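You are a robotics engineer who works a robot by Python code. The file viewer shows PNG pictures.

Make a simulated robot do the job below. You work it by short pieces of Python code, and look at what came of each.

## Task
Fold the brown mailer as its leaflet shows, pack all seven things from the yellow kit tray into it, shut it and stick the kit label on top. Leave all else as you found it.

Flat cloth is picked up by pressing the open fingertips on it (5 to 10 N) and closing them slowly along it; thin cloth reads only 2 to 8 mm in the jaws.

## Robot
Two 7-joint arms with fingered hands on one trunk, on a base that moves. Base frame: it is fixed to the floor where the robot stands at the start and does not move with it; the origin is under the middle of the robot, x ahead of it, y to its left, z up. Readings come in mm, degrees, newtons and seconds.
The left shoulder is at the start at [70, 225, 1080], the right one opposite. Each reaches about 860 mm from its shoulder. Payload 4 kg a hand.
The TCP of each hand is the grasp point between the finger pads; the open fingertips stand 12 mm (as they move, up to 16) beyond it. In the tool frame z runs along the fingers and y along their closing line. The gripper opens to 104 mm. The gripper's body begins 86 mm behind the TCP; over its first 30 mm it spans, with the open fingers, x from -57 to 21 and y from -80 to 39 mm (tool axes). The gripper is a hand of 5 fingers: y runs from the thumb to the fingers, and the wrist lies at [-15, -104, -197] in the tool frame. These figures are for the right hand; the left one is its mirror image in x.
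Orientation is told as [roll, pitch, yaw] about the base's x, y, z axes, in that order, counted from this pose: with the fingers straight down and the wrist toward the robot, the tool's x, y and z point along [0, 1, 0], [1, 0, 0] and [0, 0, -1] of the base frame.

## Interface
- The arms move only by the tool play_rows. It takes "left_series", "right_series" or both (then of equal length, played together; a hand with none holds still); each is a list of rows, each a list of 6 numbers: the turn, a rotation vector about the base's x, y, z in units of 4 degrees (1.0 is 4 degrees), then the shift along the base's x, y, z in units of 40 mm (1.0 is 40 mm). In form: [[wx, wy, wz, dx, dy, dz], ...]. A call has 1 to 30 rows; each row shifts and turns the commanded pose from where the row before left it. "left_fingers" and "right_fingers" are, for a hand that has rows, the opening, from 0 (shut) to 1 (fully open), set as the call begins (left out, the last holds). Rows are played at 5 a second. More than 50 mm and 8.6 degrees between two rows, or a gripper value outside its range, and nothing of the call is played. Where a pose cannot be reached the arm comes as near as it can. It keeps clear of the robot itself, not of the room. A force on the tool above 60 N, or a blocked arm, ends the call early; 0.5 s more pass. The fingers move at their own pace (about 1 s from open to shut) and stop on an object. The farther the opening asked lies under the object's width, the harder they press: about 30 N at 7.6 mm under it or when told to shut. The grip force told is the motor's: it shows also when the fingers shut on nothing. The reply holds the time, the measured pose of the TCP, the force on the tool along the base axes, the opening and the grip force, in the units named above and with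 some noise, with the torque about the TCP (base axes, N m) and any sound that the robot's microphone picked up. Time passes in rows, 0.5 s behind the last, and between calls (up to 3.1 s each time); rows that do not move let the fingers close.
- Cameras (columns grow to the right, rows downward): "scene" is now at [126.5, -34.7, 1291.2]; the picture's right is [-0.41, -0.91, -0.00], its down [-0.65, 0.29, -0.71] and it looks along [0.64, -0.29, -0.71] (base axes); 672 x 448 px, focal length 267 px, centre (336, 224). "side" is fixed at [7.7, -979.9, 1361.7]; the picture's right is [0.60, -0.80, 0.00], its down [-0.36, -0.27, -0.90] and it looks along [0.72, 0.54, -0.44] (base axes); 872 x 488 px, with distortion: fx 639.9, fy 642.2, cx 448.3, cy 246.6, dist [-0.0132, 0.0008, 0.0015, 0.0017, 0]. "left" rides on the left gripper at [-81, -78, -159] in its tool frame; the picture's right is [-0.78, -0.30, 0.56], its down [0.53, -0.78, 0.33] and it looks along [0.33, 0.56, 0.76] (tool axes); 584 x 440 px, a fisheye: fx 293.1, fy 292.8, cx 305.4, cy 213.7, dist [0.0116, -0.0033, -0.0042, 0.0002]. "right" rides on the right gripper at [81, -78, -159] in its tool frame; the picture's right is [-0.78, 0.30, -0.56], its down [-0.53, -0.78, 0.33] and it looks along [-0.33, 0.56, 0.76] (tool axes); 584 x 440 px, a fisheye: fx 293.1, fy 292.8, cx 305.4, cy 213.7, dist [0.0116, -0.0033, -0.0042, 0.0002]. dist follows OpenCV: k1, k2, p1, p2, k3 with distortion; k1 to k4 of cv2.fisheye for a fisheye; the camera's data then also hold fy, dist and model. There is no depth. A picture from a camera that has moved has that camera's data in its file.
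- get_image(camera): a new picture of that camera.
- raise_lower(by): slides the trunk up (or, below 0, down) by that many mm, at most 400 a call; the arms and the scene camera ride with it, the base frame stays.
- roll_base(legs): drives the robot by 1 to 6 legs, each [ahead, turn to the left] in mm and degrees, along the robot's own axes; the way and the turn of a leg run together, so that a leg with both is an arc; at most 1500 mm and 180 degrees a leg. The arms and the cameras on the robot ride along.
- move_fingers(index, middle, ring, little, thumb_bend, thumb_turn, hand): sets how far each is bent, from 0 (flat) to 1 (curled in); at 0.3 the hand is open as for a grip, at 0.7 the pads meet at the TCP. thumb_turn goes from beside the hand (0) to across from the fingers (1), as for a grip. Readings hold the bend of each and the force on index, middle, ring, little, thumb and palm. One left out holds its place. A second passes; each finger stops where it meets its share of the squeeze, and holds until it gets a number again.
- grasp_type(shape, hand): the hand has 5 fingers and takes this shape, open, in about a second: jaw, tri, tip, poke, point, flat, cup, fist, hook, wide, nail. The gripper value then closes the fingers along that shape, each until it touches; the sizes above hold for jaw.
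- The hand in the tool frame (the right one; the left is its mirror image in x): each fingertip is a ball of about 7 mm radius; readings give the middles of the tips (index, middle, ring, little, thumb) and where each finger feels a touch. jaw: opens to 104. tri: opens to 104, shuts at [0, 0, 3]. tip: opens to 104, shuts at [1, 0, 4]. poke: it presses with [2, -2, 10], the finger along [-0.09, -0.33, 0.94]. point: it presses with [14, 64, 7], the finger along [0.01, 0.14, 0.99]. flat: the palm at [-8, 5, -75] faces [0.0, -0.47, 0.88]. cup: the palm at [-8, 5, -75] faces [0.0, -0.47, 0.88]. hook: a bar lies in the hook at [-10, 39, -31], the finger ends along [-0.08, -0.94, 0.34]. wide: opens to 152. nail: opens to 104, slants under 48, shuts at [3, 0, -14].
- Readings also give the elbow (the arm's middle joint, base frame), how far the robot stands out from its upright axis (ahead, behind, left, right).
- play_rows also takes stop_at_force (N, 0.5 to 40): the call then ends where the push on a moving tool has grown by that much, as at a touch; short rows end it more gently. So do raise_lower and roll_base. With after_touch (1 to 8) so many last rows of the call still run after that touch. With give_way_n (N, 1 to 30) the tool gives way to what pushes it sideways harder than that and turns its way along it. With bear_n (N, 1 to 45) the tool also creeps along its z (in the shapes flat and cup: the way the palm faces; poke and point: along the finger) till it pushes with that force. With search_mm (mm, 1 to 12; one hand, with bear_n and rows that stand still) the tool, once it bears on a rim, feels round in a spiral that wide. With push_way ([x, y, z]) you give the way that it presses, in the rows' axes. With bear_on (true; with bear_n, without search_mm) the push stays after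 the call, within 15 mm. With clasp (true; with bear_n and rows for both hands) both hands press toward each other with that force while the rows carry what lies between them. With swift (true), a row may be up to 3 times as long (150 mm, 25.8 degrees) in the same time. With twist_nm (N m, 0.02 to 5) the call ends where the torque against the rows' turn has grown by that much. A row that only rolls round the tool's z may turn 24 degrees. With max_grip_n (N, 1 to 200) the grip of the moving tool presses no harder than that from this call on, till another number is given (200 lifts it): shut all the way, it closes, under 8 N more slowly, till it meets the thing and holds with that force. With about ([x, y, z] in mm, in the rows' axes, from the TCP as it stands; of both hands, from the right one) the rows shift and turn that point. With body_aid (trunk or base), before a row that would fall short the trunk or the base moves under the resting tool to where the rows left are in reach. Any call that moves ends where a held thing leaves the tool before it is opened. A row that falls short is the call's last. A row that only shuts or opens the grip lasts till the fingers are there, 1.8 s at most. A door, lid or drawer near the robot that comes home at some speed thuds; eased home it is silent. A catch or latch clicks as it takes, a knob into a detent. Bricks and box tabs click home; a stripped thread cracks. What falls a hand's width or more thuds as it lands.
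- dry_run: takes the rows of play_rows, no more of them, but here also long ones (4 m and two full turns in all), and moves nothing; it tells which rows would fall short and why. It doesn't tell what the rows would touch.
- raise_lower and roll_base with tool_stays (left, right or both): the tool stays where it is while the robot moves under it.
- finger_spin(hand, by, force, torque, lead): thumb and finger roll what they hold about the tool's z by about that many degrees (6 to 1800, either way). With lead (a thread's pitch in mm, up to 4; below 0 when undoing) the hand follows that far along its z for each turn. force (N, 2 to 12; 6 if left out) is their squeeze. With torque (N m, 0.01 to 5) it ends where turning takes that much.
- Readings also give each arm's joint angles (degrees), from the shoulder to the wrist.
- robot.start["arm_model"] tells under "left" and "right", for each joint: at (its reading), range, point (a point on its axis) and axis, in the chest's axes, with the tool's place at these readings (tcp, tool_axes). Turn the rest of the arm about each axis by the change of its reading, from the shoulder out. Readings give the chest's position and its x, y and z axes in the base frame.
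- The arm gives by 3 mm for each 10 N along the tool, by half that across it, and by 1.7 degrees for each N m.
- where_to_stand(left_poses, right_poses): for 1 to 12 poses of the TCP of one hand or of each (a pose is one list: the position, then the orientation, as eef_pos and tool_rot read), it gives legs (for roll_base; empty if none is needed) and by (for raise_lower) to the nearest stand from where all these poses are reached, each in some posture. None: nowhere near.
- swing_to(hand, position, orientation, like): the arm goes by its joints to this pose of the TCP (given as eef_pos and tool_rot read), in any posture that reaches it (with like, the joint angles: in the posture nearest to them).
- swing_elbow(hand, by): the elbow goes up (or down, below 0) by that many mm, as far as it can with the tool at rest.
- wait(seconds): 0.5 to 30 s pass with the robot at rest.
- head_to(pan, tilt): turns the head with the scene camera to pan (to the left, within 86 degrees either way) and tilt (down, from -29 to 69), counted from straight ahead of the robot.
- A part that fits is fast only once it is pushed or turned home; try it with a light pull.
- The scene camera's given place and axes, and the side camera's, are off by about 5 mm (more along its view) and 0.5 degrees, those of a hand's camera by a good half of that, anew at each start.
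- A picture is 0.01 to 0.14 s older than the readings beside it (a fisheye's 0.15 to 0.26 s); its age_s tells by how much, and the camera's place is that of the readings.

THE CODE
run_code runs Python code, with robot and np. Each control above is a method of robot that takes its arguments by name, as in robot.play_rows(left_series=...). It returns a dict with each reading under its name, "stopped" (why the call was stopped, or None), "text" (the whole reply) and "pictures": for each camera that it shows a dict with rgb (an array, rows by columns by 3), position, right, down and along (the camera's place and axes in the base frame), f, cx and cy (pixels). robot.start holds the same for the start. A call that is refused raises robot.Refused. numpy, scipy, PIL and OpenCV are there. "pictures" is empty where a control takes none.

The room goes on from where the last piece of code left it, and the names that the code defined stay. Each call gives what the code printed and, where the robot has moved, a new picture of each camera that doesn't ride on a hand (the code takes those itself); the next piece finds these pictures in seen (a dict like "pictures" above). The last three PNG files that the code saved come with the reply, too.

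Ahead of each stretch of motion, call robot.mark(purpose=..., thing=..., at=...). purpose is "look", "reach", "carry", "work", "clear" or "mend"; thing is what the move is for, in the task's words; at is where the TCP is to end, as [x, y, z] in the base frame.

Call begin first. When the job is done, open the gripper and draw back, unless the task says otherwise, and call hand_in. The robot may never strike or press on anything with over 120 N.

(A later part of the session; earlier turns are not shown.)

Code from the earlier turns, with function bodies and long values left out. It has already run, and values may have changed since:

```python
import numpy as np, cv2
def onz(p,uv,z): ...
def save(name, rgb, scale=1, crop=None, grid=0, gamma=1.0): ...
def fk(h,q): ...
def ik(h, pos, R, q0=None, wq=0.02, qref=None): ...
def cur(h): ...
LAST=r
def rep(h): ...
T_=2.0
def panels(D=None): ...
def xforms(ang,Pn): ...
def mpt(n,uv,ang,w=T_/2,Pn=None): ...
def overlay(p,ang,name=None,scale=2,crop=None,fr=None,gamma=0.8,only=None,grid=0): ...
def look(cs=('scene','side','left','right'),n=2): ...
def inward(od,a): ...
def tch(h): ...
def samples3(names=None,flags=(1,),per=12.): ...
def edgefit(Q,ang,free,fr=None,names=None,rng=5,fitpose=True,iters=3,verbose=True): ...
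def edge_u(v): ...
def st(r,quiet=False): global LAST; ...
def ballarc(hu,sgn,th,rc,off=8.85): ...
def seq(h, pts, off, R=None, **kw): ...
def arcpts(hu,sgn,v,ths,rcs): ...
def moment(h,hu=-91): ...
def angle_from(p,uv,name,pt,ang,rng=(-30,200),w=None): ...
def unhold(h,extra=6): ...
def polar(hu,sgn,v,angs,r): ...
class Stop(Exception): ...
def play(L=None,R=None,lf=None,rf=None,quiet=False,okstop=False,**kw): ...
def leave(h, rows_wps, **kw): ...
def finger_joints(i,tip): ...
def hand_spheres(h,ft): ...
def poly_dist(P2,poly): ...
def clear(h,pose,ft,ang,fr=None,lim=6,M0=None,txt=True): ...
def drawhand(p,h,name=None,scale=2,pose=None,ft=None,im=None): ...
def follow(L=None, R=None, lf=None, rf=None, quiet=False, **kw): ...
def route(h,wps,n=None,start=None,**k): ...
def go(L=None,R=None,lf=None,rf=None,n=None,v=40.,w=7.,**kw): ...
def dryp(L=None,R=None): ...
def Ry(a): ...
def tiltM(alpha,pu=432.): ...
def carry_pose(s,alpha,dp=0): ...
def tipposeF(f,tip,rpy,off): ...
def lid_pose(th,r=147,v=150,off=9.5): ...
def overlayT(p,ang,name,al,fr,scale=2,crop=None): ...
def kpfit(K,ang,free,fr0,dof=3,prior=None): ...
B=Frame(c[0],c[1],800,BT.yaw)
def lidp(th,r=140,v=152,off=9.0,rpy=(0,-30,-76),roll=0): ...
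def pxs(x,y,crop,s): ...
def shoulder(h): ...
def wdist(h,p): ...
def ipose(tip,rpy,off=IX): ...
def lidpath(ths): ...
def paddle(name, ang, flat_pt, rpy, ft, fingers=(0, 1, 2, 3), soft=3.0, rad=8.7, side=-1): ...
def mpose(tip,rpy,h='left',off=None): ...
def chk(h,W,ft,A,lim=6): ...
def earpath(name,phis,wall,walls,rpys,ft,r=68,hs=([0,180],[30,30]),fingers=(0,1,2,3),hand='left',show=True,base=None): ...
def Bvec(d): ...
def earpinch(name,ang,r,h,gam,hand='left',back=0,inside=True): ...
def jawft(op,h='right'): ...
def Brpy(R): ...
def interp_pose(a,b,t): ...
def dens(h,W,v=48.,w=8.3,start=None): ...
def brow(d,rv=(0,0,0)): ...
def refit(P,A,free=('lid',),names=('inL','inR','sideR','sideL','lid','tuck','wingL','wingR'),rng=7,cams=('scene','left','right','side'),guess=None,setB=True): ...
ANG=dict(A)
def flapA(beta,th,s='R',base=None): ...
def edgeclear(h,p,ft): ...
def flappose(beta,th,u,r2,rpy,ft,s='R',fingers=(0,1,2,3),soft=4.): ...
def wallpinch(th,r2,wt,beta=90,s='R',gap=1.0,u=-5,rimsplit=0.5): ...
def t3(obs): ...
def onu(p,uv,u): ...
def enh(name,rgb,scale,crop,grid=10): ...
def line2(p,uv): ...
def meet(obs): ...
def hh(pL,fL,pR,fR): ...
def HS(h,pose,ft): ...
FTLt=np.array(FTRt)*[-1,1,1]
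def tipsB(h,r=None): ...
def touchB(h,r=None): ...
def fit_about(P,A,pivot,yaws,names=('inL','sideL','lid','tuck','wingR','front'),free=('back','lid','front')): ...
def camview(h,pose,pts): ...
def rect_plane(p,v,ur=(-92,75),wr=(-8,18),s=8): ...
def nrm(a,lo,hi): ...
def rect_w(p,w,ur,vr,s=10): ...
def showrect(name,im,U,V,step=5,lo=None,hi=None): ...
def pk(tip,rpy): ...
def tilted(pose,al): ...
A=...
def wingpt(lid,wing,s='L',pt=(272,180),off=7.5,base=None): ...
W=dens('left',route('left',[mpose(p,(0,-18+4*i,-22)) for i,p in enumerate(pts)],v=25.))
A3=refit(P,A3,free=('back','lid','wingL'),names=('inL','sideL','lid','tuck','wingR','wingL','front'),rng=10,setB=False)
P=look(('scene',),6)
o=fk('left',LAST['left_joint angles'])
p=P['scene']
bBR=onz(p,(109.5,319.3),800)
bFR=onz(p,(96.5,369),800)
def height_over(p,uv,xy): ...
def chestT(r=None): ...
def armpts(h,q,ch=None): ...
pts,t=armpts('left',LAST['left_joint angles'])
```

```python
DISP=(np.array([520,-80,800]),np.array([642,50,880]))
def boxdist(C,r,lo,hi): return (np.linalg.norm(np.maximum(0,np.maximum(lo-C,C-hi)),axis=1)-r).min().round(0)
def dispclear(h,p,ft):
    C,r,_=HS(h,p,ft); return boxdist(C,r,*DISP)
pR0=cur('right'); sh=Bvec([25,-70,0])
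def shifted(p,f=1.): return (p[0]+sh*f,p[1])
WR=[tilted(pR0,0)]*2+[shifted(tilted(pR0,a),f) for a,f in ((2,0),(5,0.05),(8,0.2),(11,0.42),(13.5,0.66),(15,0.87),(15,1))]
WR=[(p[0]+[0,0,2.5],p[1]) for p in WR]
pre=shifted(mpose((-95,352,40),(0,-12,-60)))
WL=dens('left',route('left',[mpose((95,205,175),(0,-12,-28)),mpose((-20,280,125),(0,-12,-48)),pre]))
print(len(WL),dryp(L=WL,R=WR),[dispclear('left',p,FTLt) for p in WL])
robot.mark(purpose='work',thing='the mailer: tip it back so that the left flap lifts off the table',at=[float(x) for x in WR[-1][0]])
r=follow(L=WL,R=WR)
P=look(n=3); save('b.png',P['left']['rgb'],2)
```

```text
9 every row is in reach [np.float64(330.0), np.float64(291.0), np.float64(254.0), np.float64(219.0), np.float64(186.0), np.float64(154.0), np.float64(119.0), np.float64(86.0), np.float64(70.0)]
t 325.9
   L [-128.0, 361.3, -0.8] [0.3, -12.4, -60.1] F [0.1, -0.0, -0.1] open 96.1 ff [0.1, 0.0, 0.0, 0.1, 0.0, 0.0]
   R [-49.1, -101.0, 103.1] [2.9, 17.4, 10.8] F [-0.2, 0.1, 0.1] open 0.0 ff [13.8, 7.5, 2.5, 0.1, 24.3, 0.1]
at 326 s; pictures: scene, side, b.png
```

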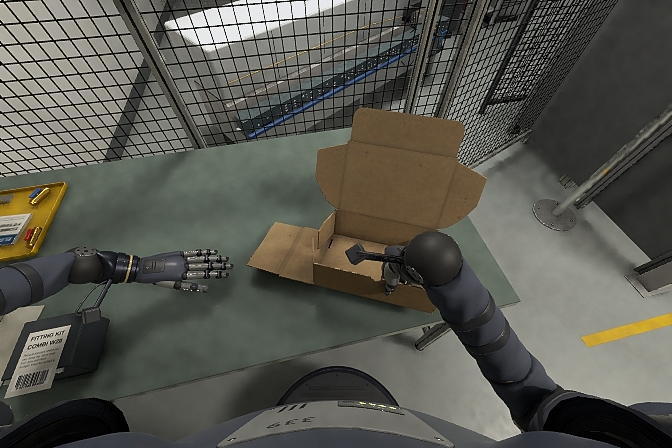

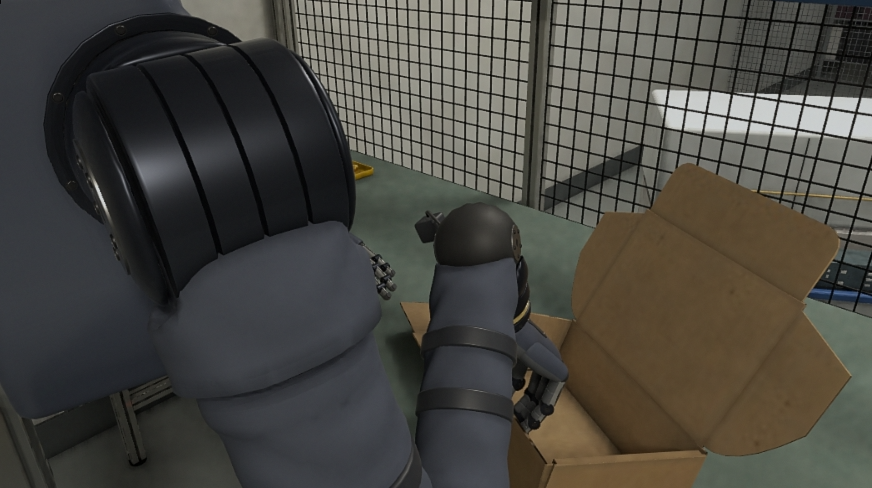

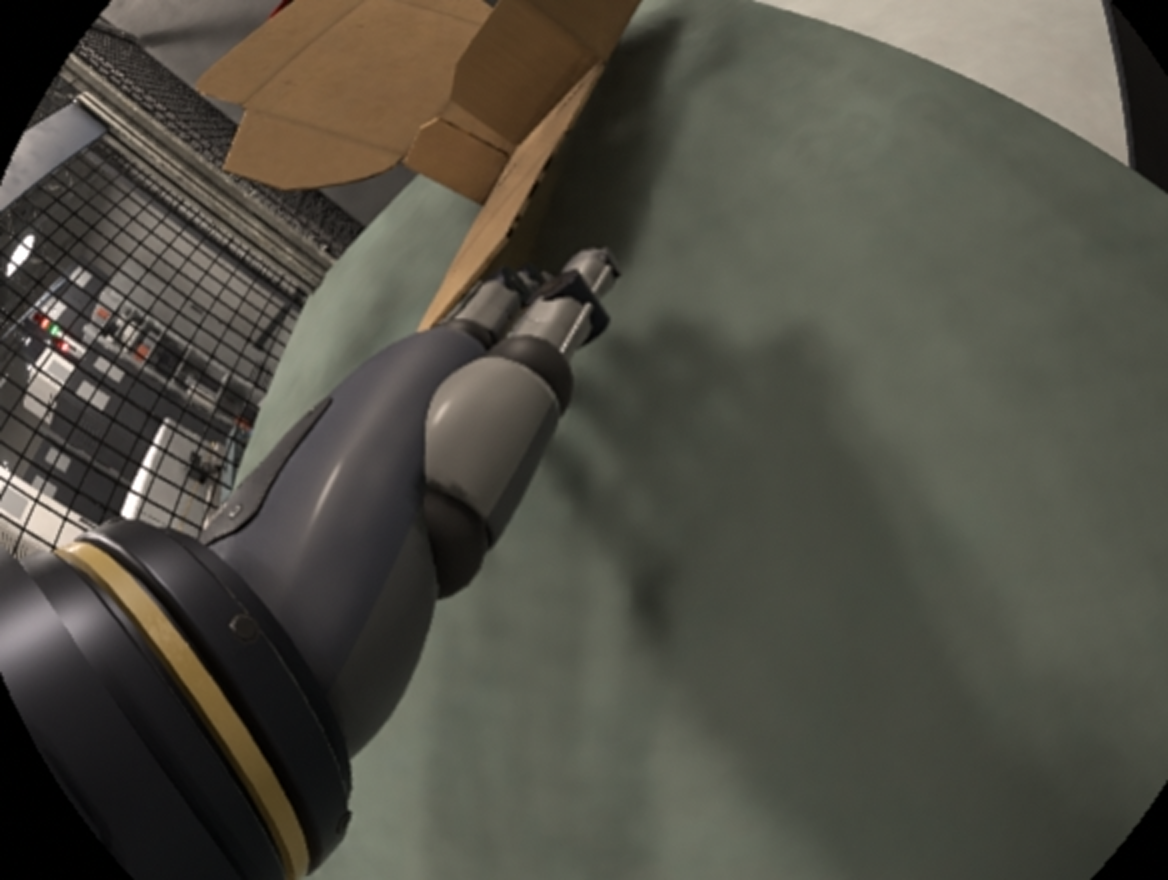

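```python
o=B.o+sh; B.set(o[0],o[1],800,B.yaw)
A.update(wingL=-3,lid=-12,back=83,front=82.5)
import copy
def tframe(al,fr=None):
    fr=fr or B; f=copy.copy(fr); M=tiltM(al,92.6); f.o=fr.o+fr.R@M[:3,3]; f.R=fr.R@M[:3,:3]; return f
F=tframe(15)
overlay(P['scene'],A,'a.png',4,(220,90,520,330),fr=F,grid=10); overlay(P['left'],A,'b.png',4,(80,0,380,200),fr=F,grid=10); overlay(P['right'],A,'c.png',2,fr=F)
print(tipsB('left'))
```

```text
[[-119.4, 348.9, 44.7], [-94.6, 349.8, 40.3], [-80.1, 368.8, 44.1], [-72.8, 400.3, 51.0], [-164.9, 371.4, 57.7]]
at 326 s; pictures: a.png, b.png, c.png
```

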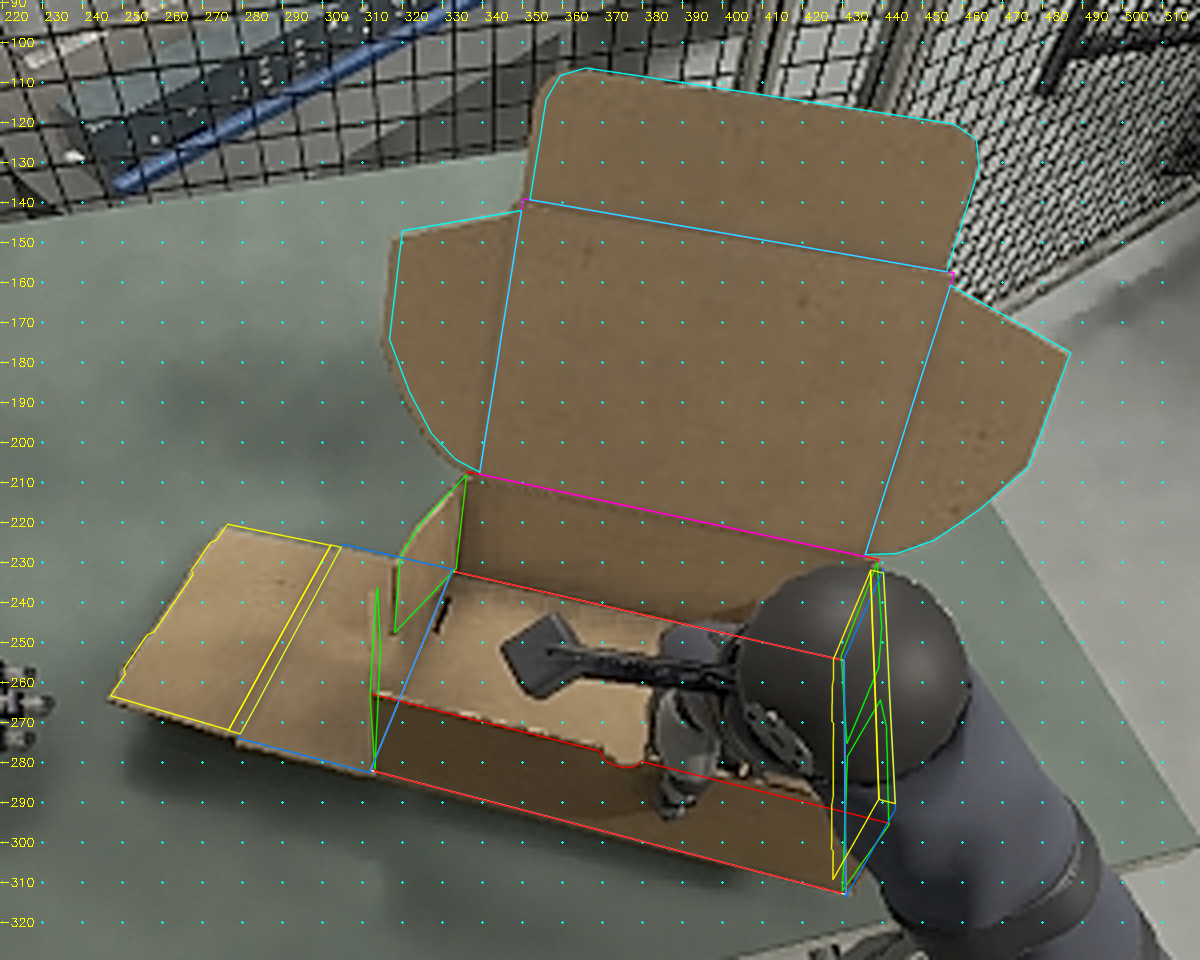

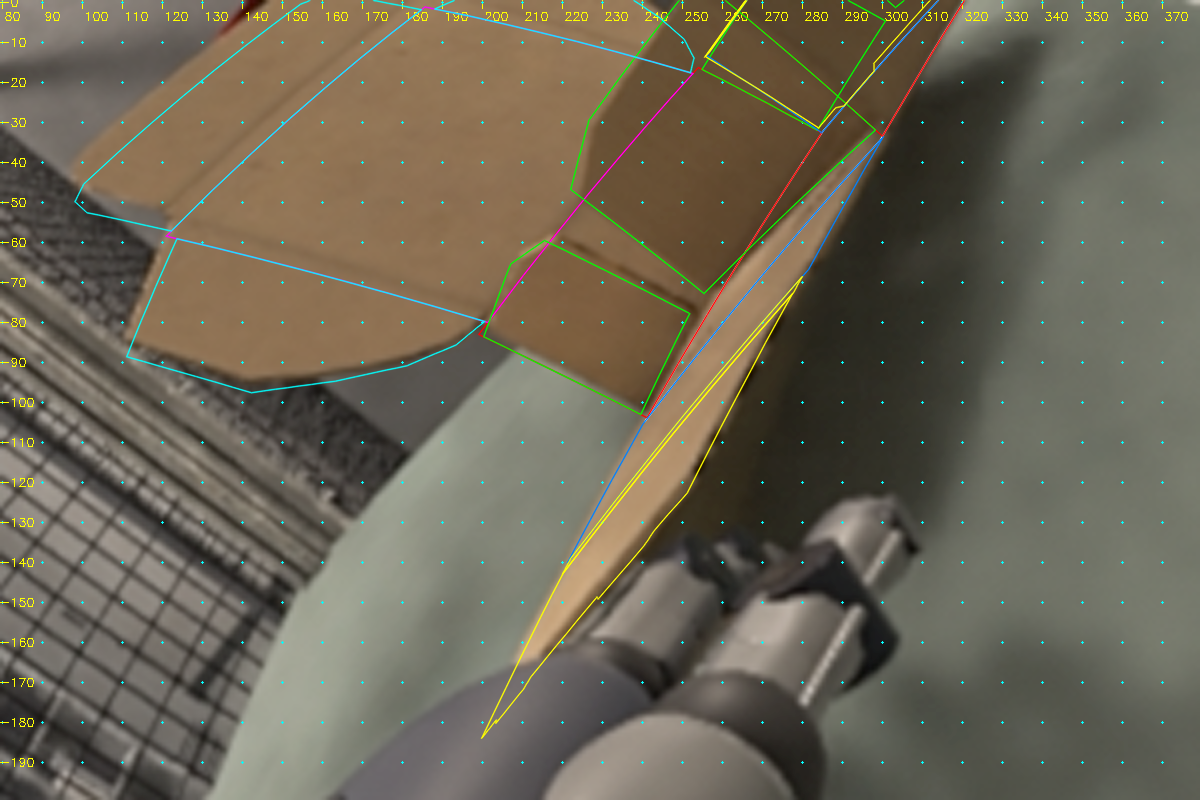

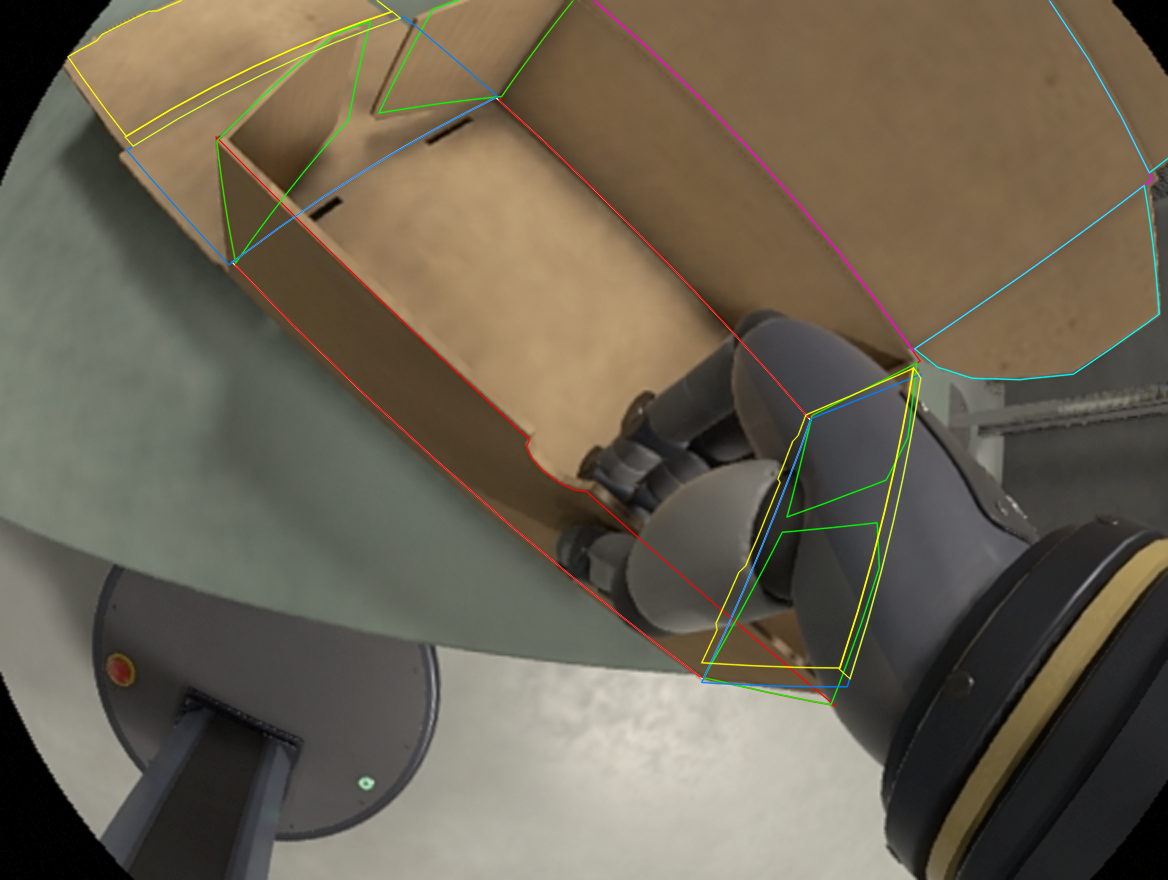

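```python
ANG.clear(); ANG.update(A); ANG.update(earFL=74,earBL=77)
ins=[mpose((-90,338,16),(0,-12,-60)),mpose((-75,308,12.5),(0,-12,-60)),mpose((-60,280,12.5),(0,-12,-60))]
for p in ins: print(clear('left',p,FTLt,A,lim=9,M0=tiltM(15,92.6)),dispclear('left',p,FTLt))
steps=[(12,7,-56,(0,-13,-62)),(20,12,-48,(0,-16,-67)),(29,17,-38,(0,-20,-73)),(38,22,-27,(0,-26,-79)),(46,27,-16,(0,-32,-85)),(54,31,-8,(0,-38,-90))]
WF=[flappose(b,t,u,50,rp,FTLt,s='L') for b,t,u,rp in steps]
for (b,t,u,rp),p in zip(steps,WF): print(b,B.l(p[0]+p[1]@FTLt[1]).round(0),wdist('left',p),dispclear('left',p,FTLt),clear('left',p,FTLt,flapA(b,t,'L'),lim=4))
for b in (50,45,40,35,30): print(b,clear('left',WF[-1],jawft(1.0,'left'),flapA(b,b*0.55,'L'),lim=8))
print(dryp(L=dens('left',ins+WF)))
```

```text
middle-table:8.7 58.0
middle-table:5.2, ring-table:8.7 80.0
middle-table:5.2, ring-inL:5.4, middle-inL:6.4, ring-table:8.7 106.0
12 [-43. 276.  24.] 492.0 124.0 index-inL:-9.4, middle-inL:-1.9, ring-inL:3.4
20 [-34. 270.  49.] 504.0 136.0 index-inL:-1.9, middle-inL:2.3
29 [-28. 257.  75.] 518.0 143.0 middle-inL:-0.0, index-inL:0.9
38 [-23. 241.  96.] 540.0 151.0 middle-inL:0.0
46 [-15. 223. 113.] 565.0 168.0 middle-inL:-0.0
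54 [ -9. 203. 125.] 587.0 189.0 middle-inL:0.0
50 thumb-table:-1.5
45 thumb-table:-1.5
40 thumb-table:-1.5, middle-inL:-1.3, ring-inL:-0.9, index-inL:-0.4, little-inL:5.4
35 ring-inL:-9.9, index-inL:-9.7, middle-inL:-9.5, little-inL:-8.6, thumb-table:-1.5
30 index-inL:-3.7, little-inL:-2.2, thumb-table:-1.5, ring-inL:-0.8, middle-inL:-0.5
every row is in reach
at 326 s; pictures: scene, side
```

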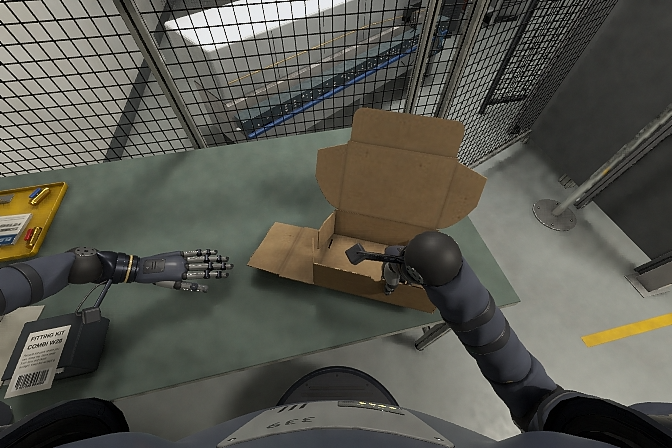

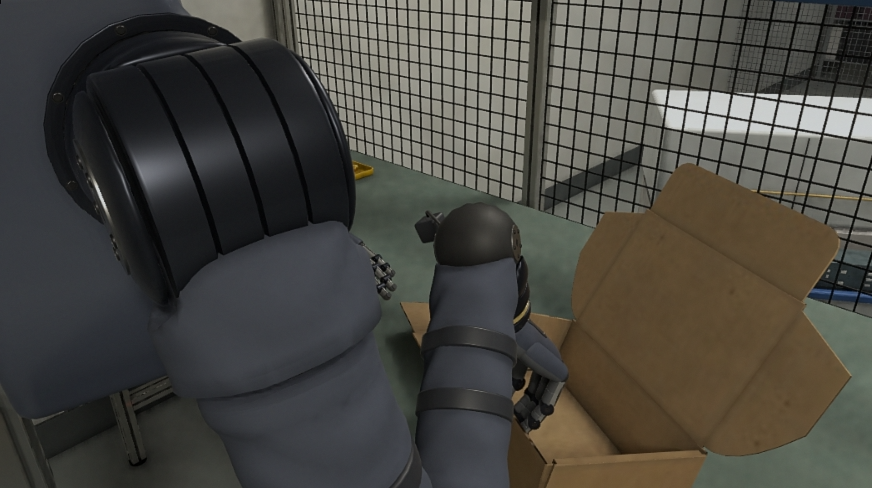

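```python
steps=[(20,12,-48,(0,-16,-67)),(29,17,-38,(0,-20,-73)),(38,22,-27,(0,-25,-79)),(47,27,-16,(0,-30,-85)),(56,31,-8,(0,-34,-90)),(65,34,-6,(0,-35,-90)),(73,37,-6,(0,-34,-90))]
WF=[flappose(b,t,u,50,rp,FTLt,s='L') for b,t,u,rp in steps]
print(B.l(WF[-1][0]).round(0),wdist('left',WF[-1]))
for b in (70,65,60,55): print(b,clear('left',WF[-1],jawft(1.0,'left'),flapA(b,b*0.5,'L'),lim=12))
print(dryp(L=dens('left',ins+WF)))
robot.mark(purpose='reach',thing='left side flap of the mailer, from below',at=[float(x) for x in ins[-1][0]])
r=follow(L=dens('left',ins,v=35.))
base_=(pR0[0]+sh,pR0[1])
WRd=[tilted(base_,a) for a in (12,8,4.5,1.5,0)]+[(base_[0]-[0,0,5],base_[1]),(base_[0]-[0,0,9],base_[1])]
robot.mark(purpose='work',thing='left side wall of the mailer: fold it up',at=[float(x) for x in WF[-1][0]])
mid=mpose((-55,277,24),(0,-13,-62))
r=follow(L=[interp_pose(ins[-1],mid,t) for t in np.linspace(1/7,1,7)],R=WRd); print(touchB('left'))
P=look(n=2); save('b.png',P['left']['rgb'],2); overlay(P['scene'],flapA(13,7,'L'),'a.png',4,(200,90,520,330))
```

```text
[-17. 230.  64.] 549.0
70 middle-inL:4.5, middle-rimL:4.9, index-inL:5.3, index-rimL:5.8, ring-inL:6.9, ring-rimL:8.3, middle-sideL:10.4, index-sideL:11.4
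65 middle-inL:-3.2, index-inL:-2.5, ring-inL:-1.3, middle-rimL:1.8, index-rimL:2.8, ring-rimL:5.9, middle-sideL:9.6, index-sideL:10.6
60 middle-inL:-8.3, index-inL:-7.7, ring-inL:-7.2, little-inL:2.8, middle-rimL:4.7, index-rimL:5.4, ring-rimL:8.3
55 ring-inL:-9.5, index-inL:-8.8, little-inL:-8.6, middle-inL:-8.1, middle-rimL:11.3, index-rimL:11.7
every row is in reach
t 327.0
   L [-119.3, 360.1, -28.2] [-0.1, -11.7, -60.1] F [-0.1, -0.1, 0.6] open 96.1 ff [0.1, 0.0, 0.0, 0.0, 0.0, 0.1]
   R [-74.0, -30.8, 103.0] [2.9, 17.6, 10.7] F [0.1, 0.9, -0.2] open 0.0 ff [14.4, 7.3, 2.3, 0.0, 24.2, 0.1]
t 328.9
   L [-112.3, 359.8, -17.6] [0.0, -12.7, -61.9] F [-0.1, 0.8, -1.6] open 96.1 ff [0.0, 0.7, 0.0, 0.0, 0.1, 0.0]
   R [-92.4, -32.9, 55.3] [0.3, 1.9, 9.6] F [-0.4, -2.6, 19.1] open 0.0 ff [16.5, 7.9, 3.0, 0.0, 27.1, 0.0]
[None, [-69.8, 296.3, 48.5], None, None, None]
at 329 s; pictures: scene, side, b.png, a.png
```

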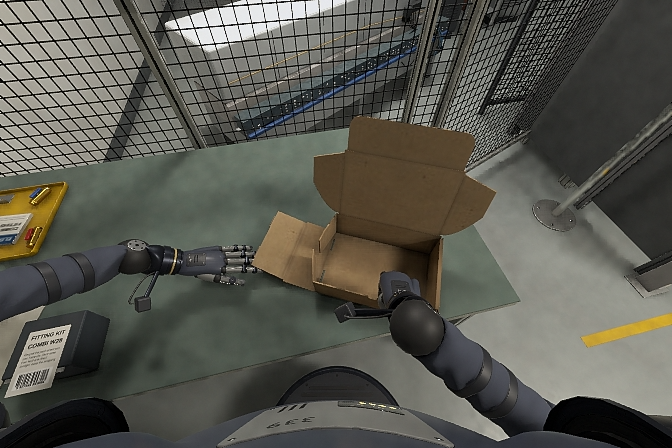

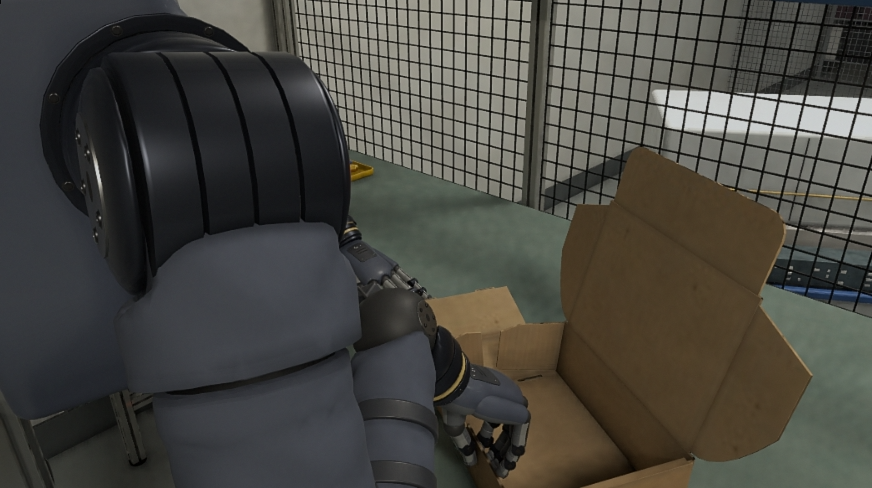

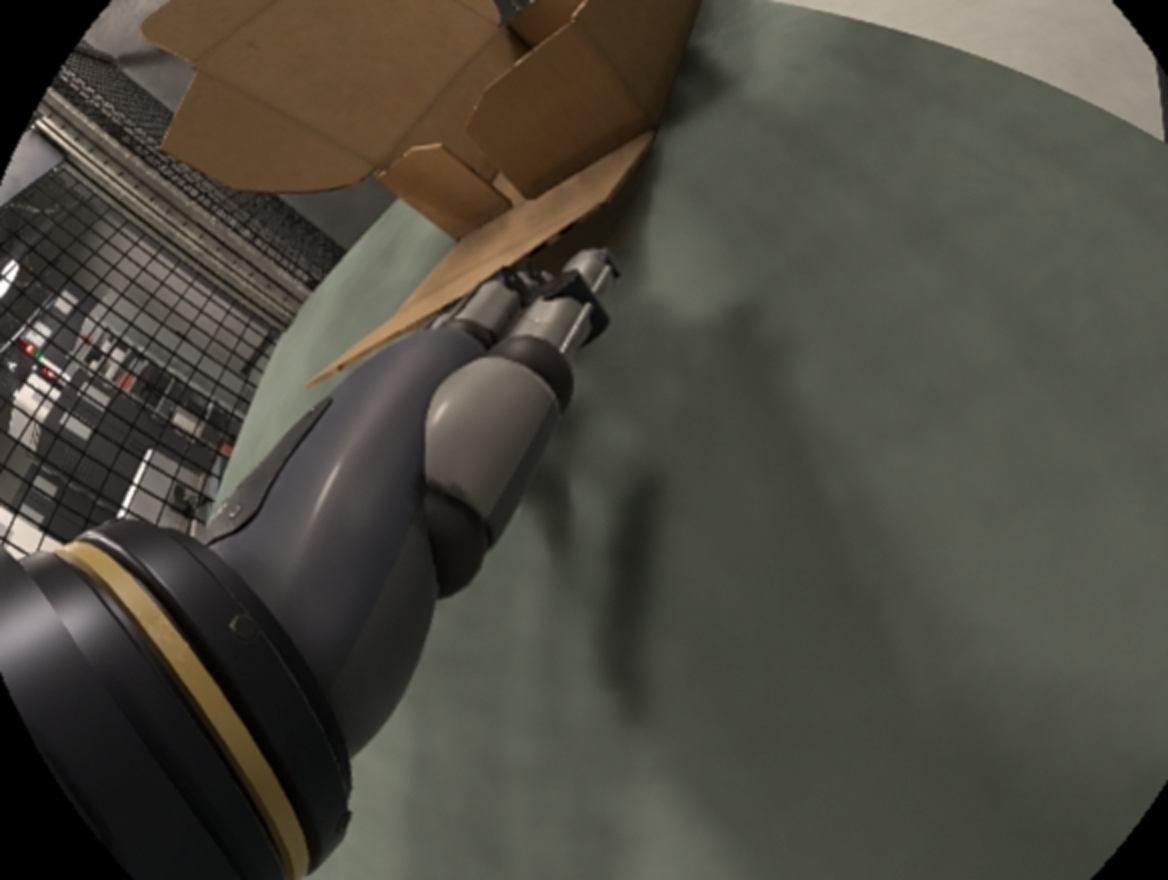

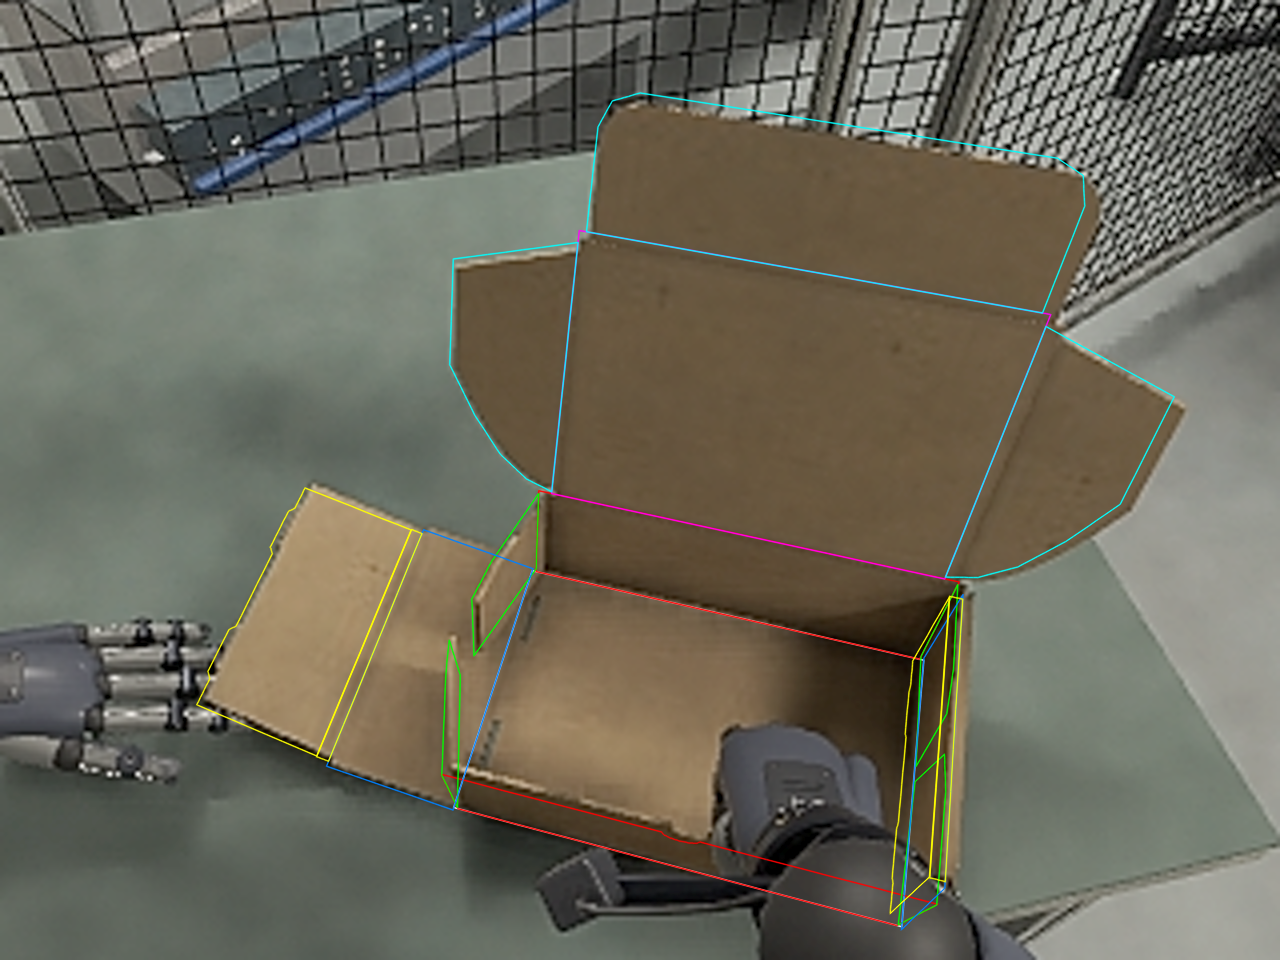

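```python
A4=flapA(14,6,'L'); A4.update(front=85,lid=-10)
A4=refit(P,A4,free=('front','back','lid','wingL','sideL'),names=('inL','sideL','lid','tuck','wingR','wingL','front','earBL','earFL','sideR'),rng=5)
for k in ('front','back','lid','wingL'): A[k]=ANG[k]=float(A4[k])
overlay(P['scene'],A4,'a.png',4,(200,90,520,330)); overlay(P['right'],A4,'b.png',2)
st(LAST)
```

```text
pose [ 540.1 -719.4  -34. ] {'front': np.float64(85.0), 'back': np.float64(81.6), 'lid': np.float64(-5.9), 'wingL': np.float64(-1.8), 'sideL': np.float64(13.6)} n [43, 3, 40] rms 0.58
t 328.9
   L [-114.7, 363.9, -17.6] [0.0, -12.7, -61.7] F [-0.1, 0.8, -1.6] open 96.1 ff [0.0, 0.7, 0.0, 0.0, 0.1, 0.0]
   R [-93.5, -28.8, 55.3] [0.3, 1.9, 9.8] F [-0.4, -2.6, 19.1] open 0.0 ff [16.5, 7.9, 3.0, 0.0, 27.1, 0.0]
at 329 s; pictures: a.png, b.png
```

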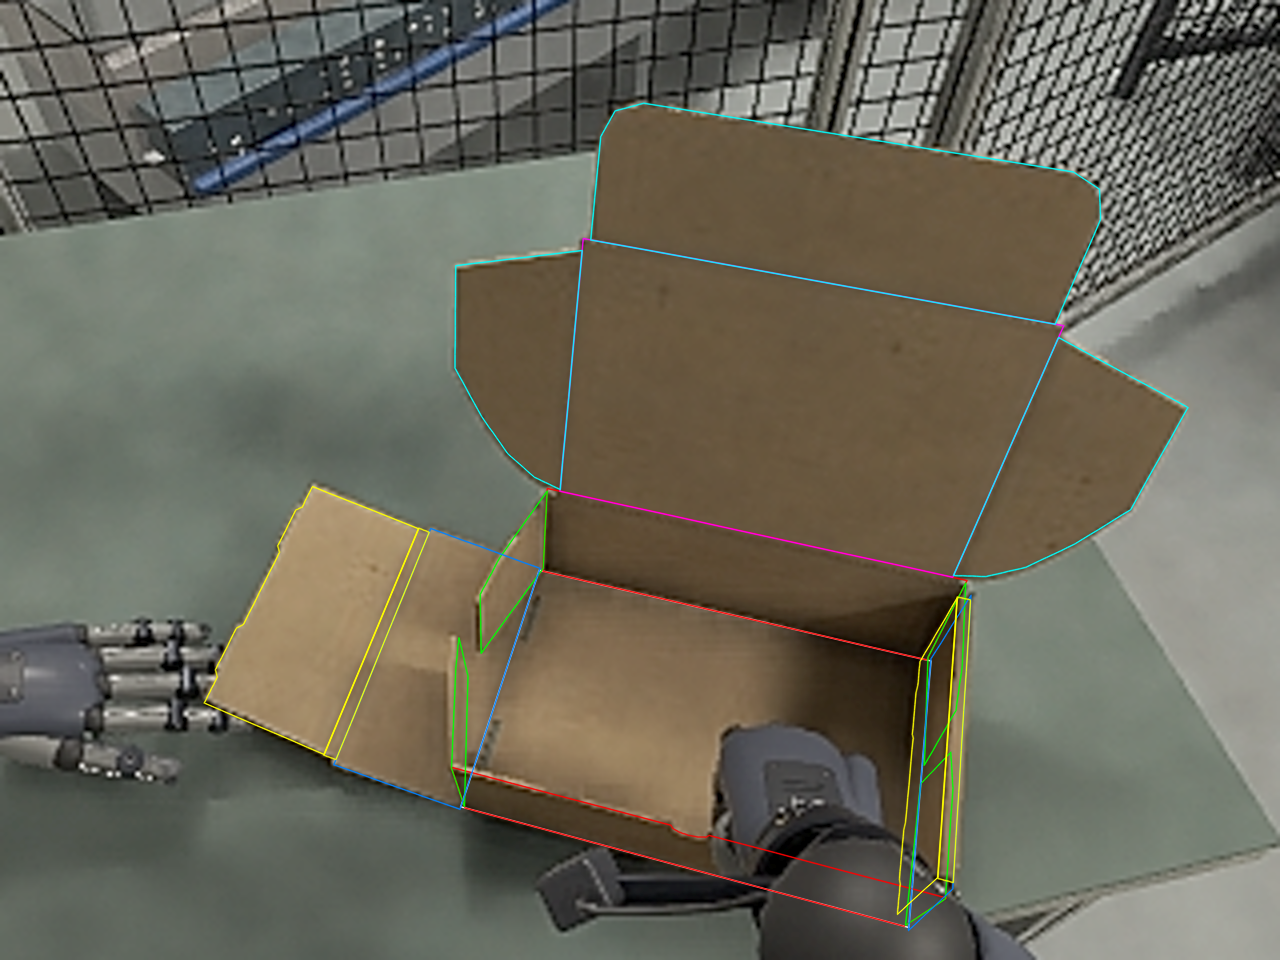

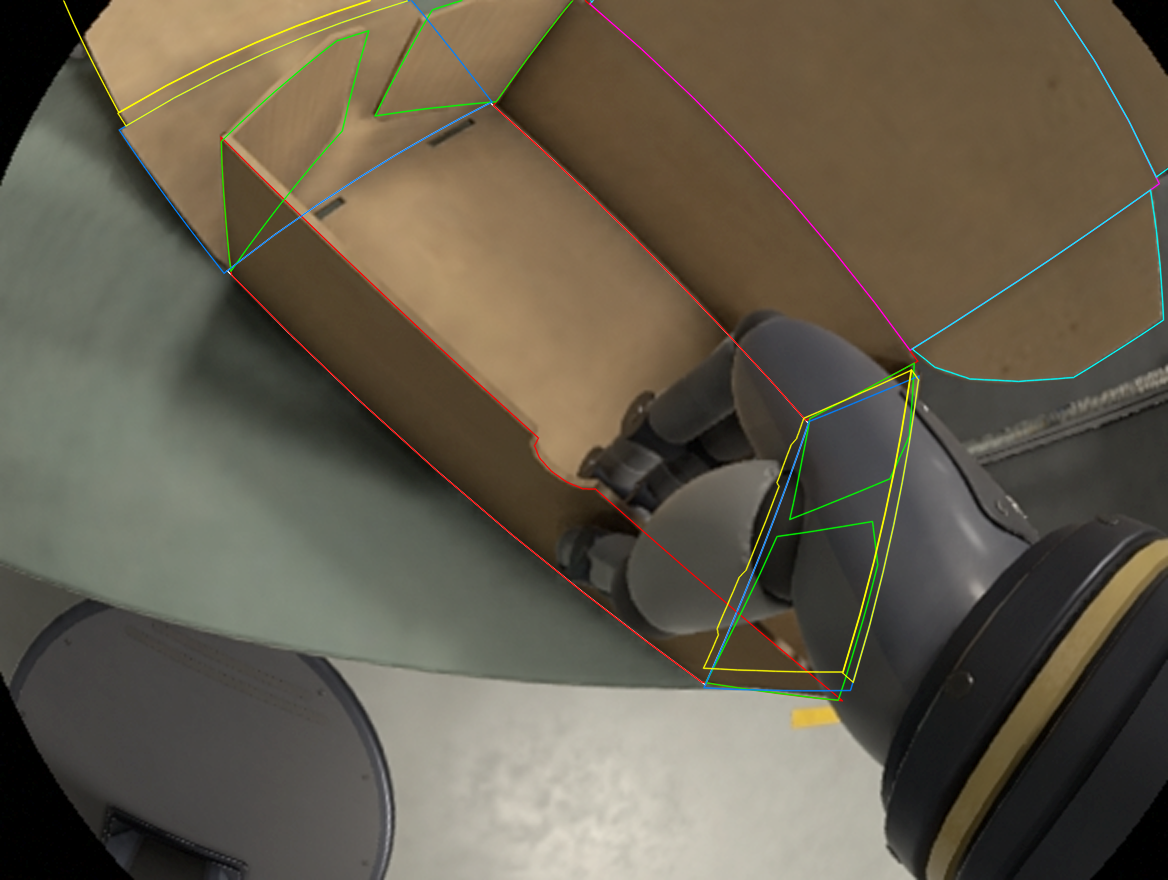

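```python
WF=[flappose(b,t,u,50,rp,FTLt,s='L') for b,t,u,rp in steps]
r=follow(L=dens('left',WF,v=30.)); print(touchB('left'))
P=look(n=2); A4=flapA(73,37,'L')
A4=refit(P,A4,free=('sideL','inL'),names=('inL','sideL','lid','tuck','wingR','front','sideR'),rng=6,setB=False)
overlay(P['scene'],A4,'a.png',4,(200,90,520,330)); overlay(P['right'],A4,'b.png',2)
```

```text
t 332.1
   L [-16.8, 231.7, 62.3] [0.1, -34.3, -90.5] F [-0.3, 0.1, -0.2] open 0.3 ff [0.1, 0.1, 0.0, 0.0, 0.1, 0.0]
   R [-92.9, -28.9, 55.2] [0.4, 2.1, 9.8] F [-0.5, -1.7, 17.7] open 0.0 ff [16.9, 7.9, 3.1, 0.1, 26.7, 0.0]
[]
pose [ 538.8 -720.3  -33.9] {'sideL': np.float64(73.0), 'inL': np.float64(18.5)} n [8, 14] rms 0.37
at 332 s; pictures: scene, side, a.png, b.png
```

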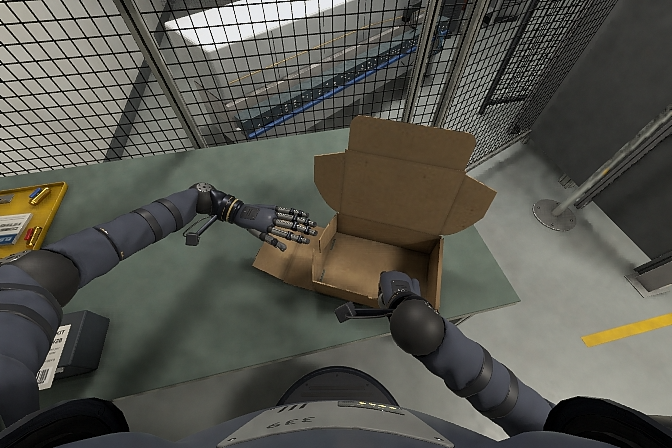

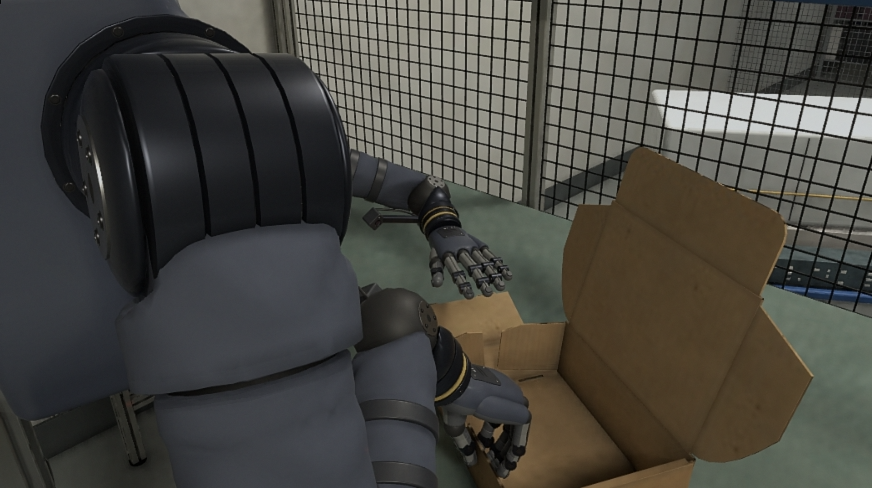

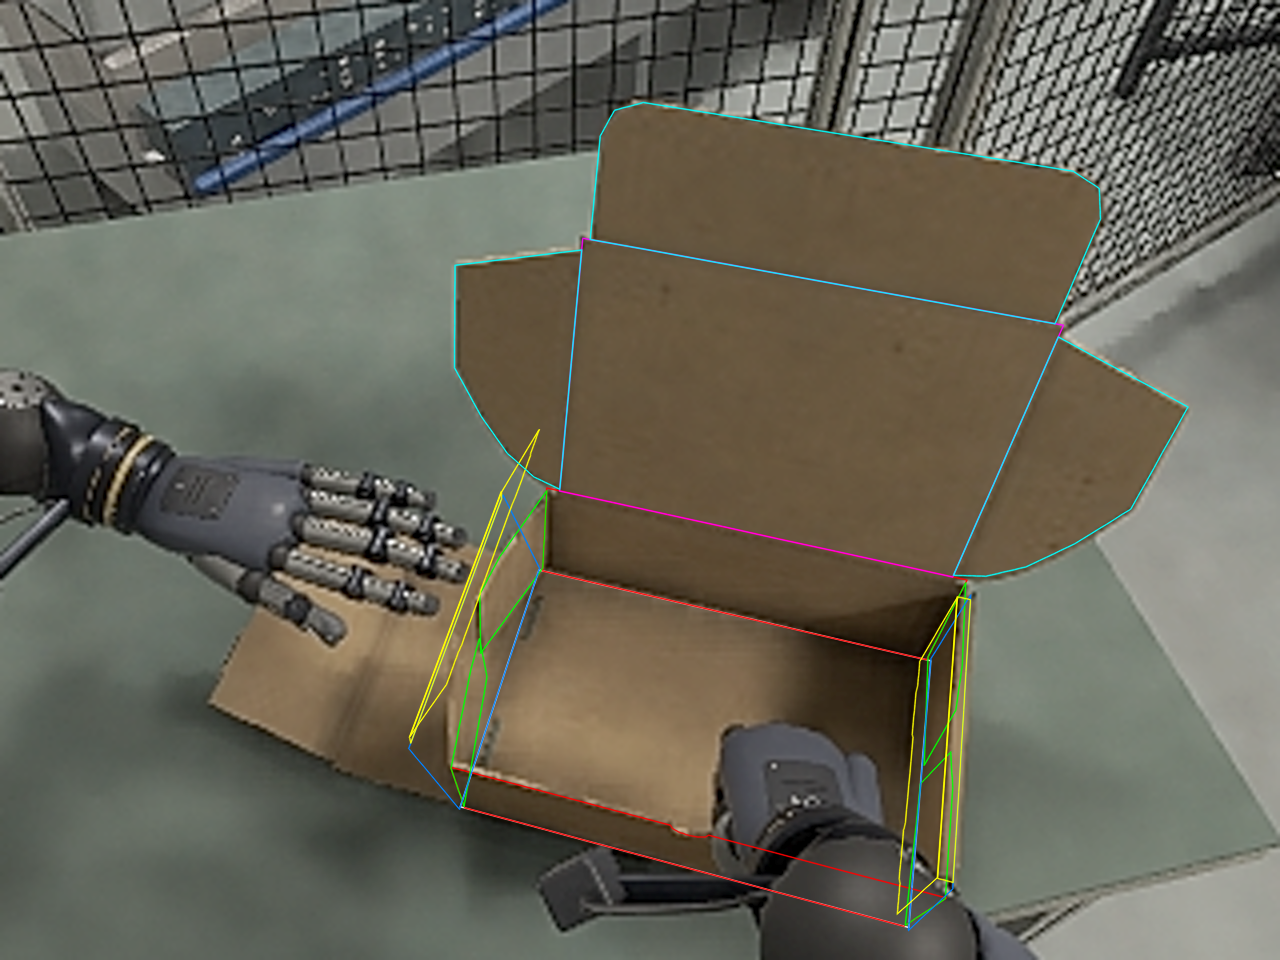

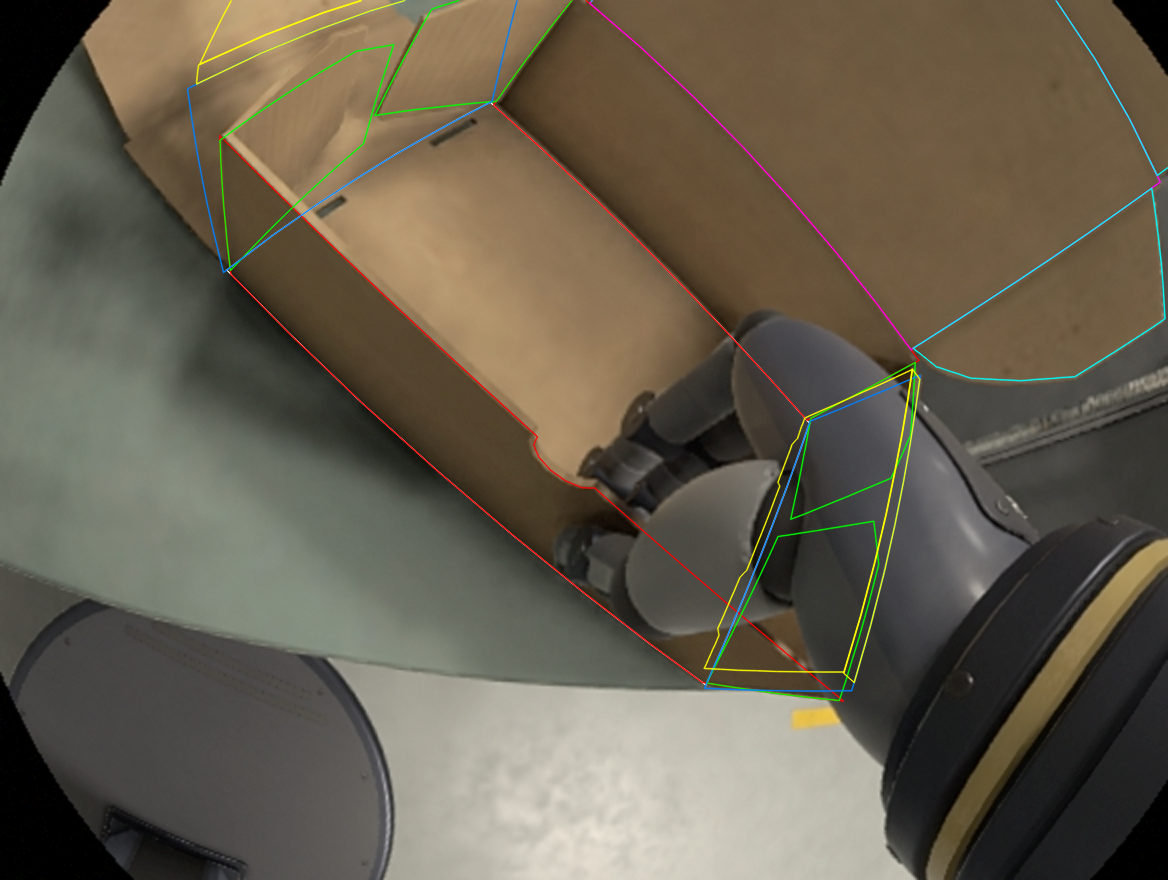

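```python
P=look(n=4); A4=flapA(8,18,'L'); A4['earFL']=74
A4=refit(P,A4,free=('sideL','inL'),names=('inL','sideL','lid','tuck','wingR','front','sideR'),rng=8)
overlay(P['scene'],A4,'a.png',6,(220,190,380,310)); overlay(P['left'],A4,'b.png',2)
print(mpt('inL',(0,310),A4).round(0),mpt('inL',(0,230),A4).round(0))
```

```text
pose [ 540.1 -720.2  -34.3] {'sideL': np.float64(5.1), 'inL': np.float64(8.4)} n [19, 7, 2, 24] rms 0.61
[  0. 303.  41.] [  0. 229.  10.]
at 332 s; pictures: a.png, b.png
```

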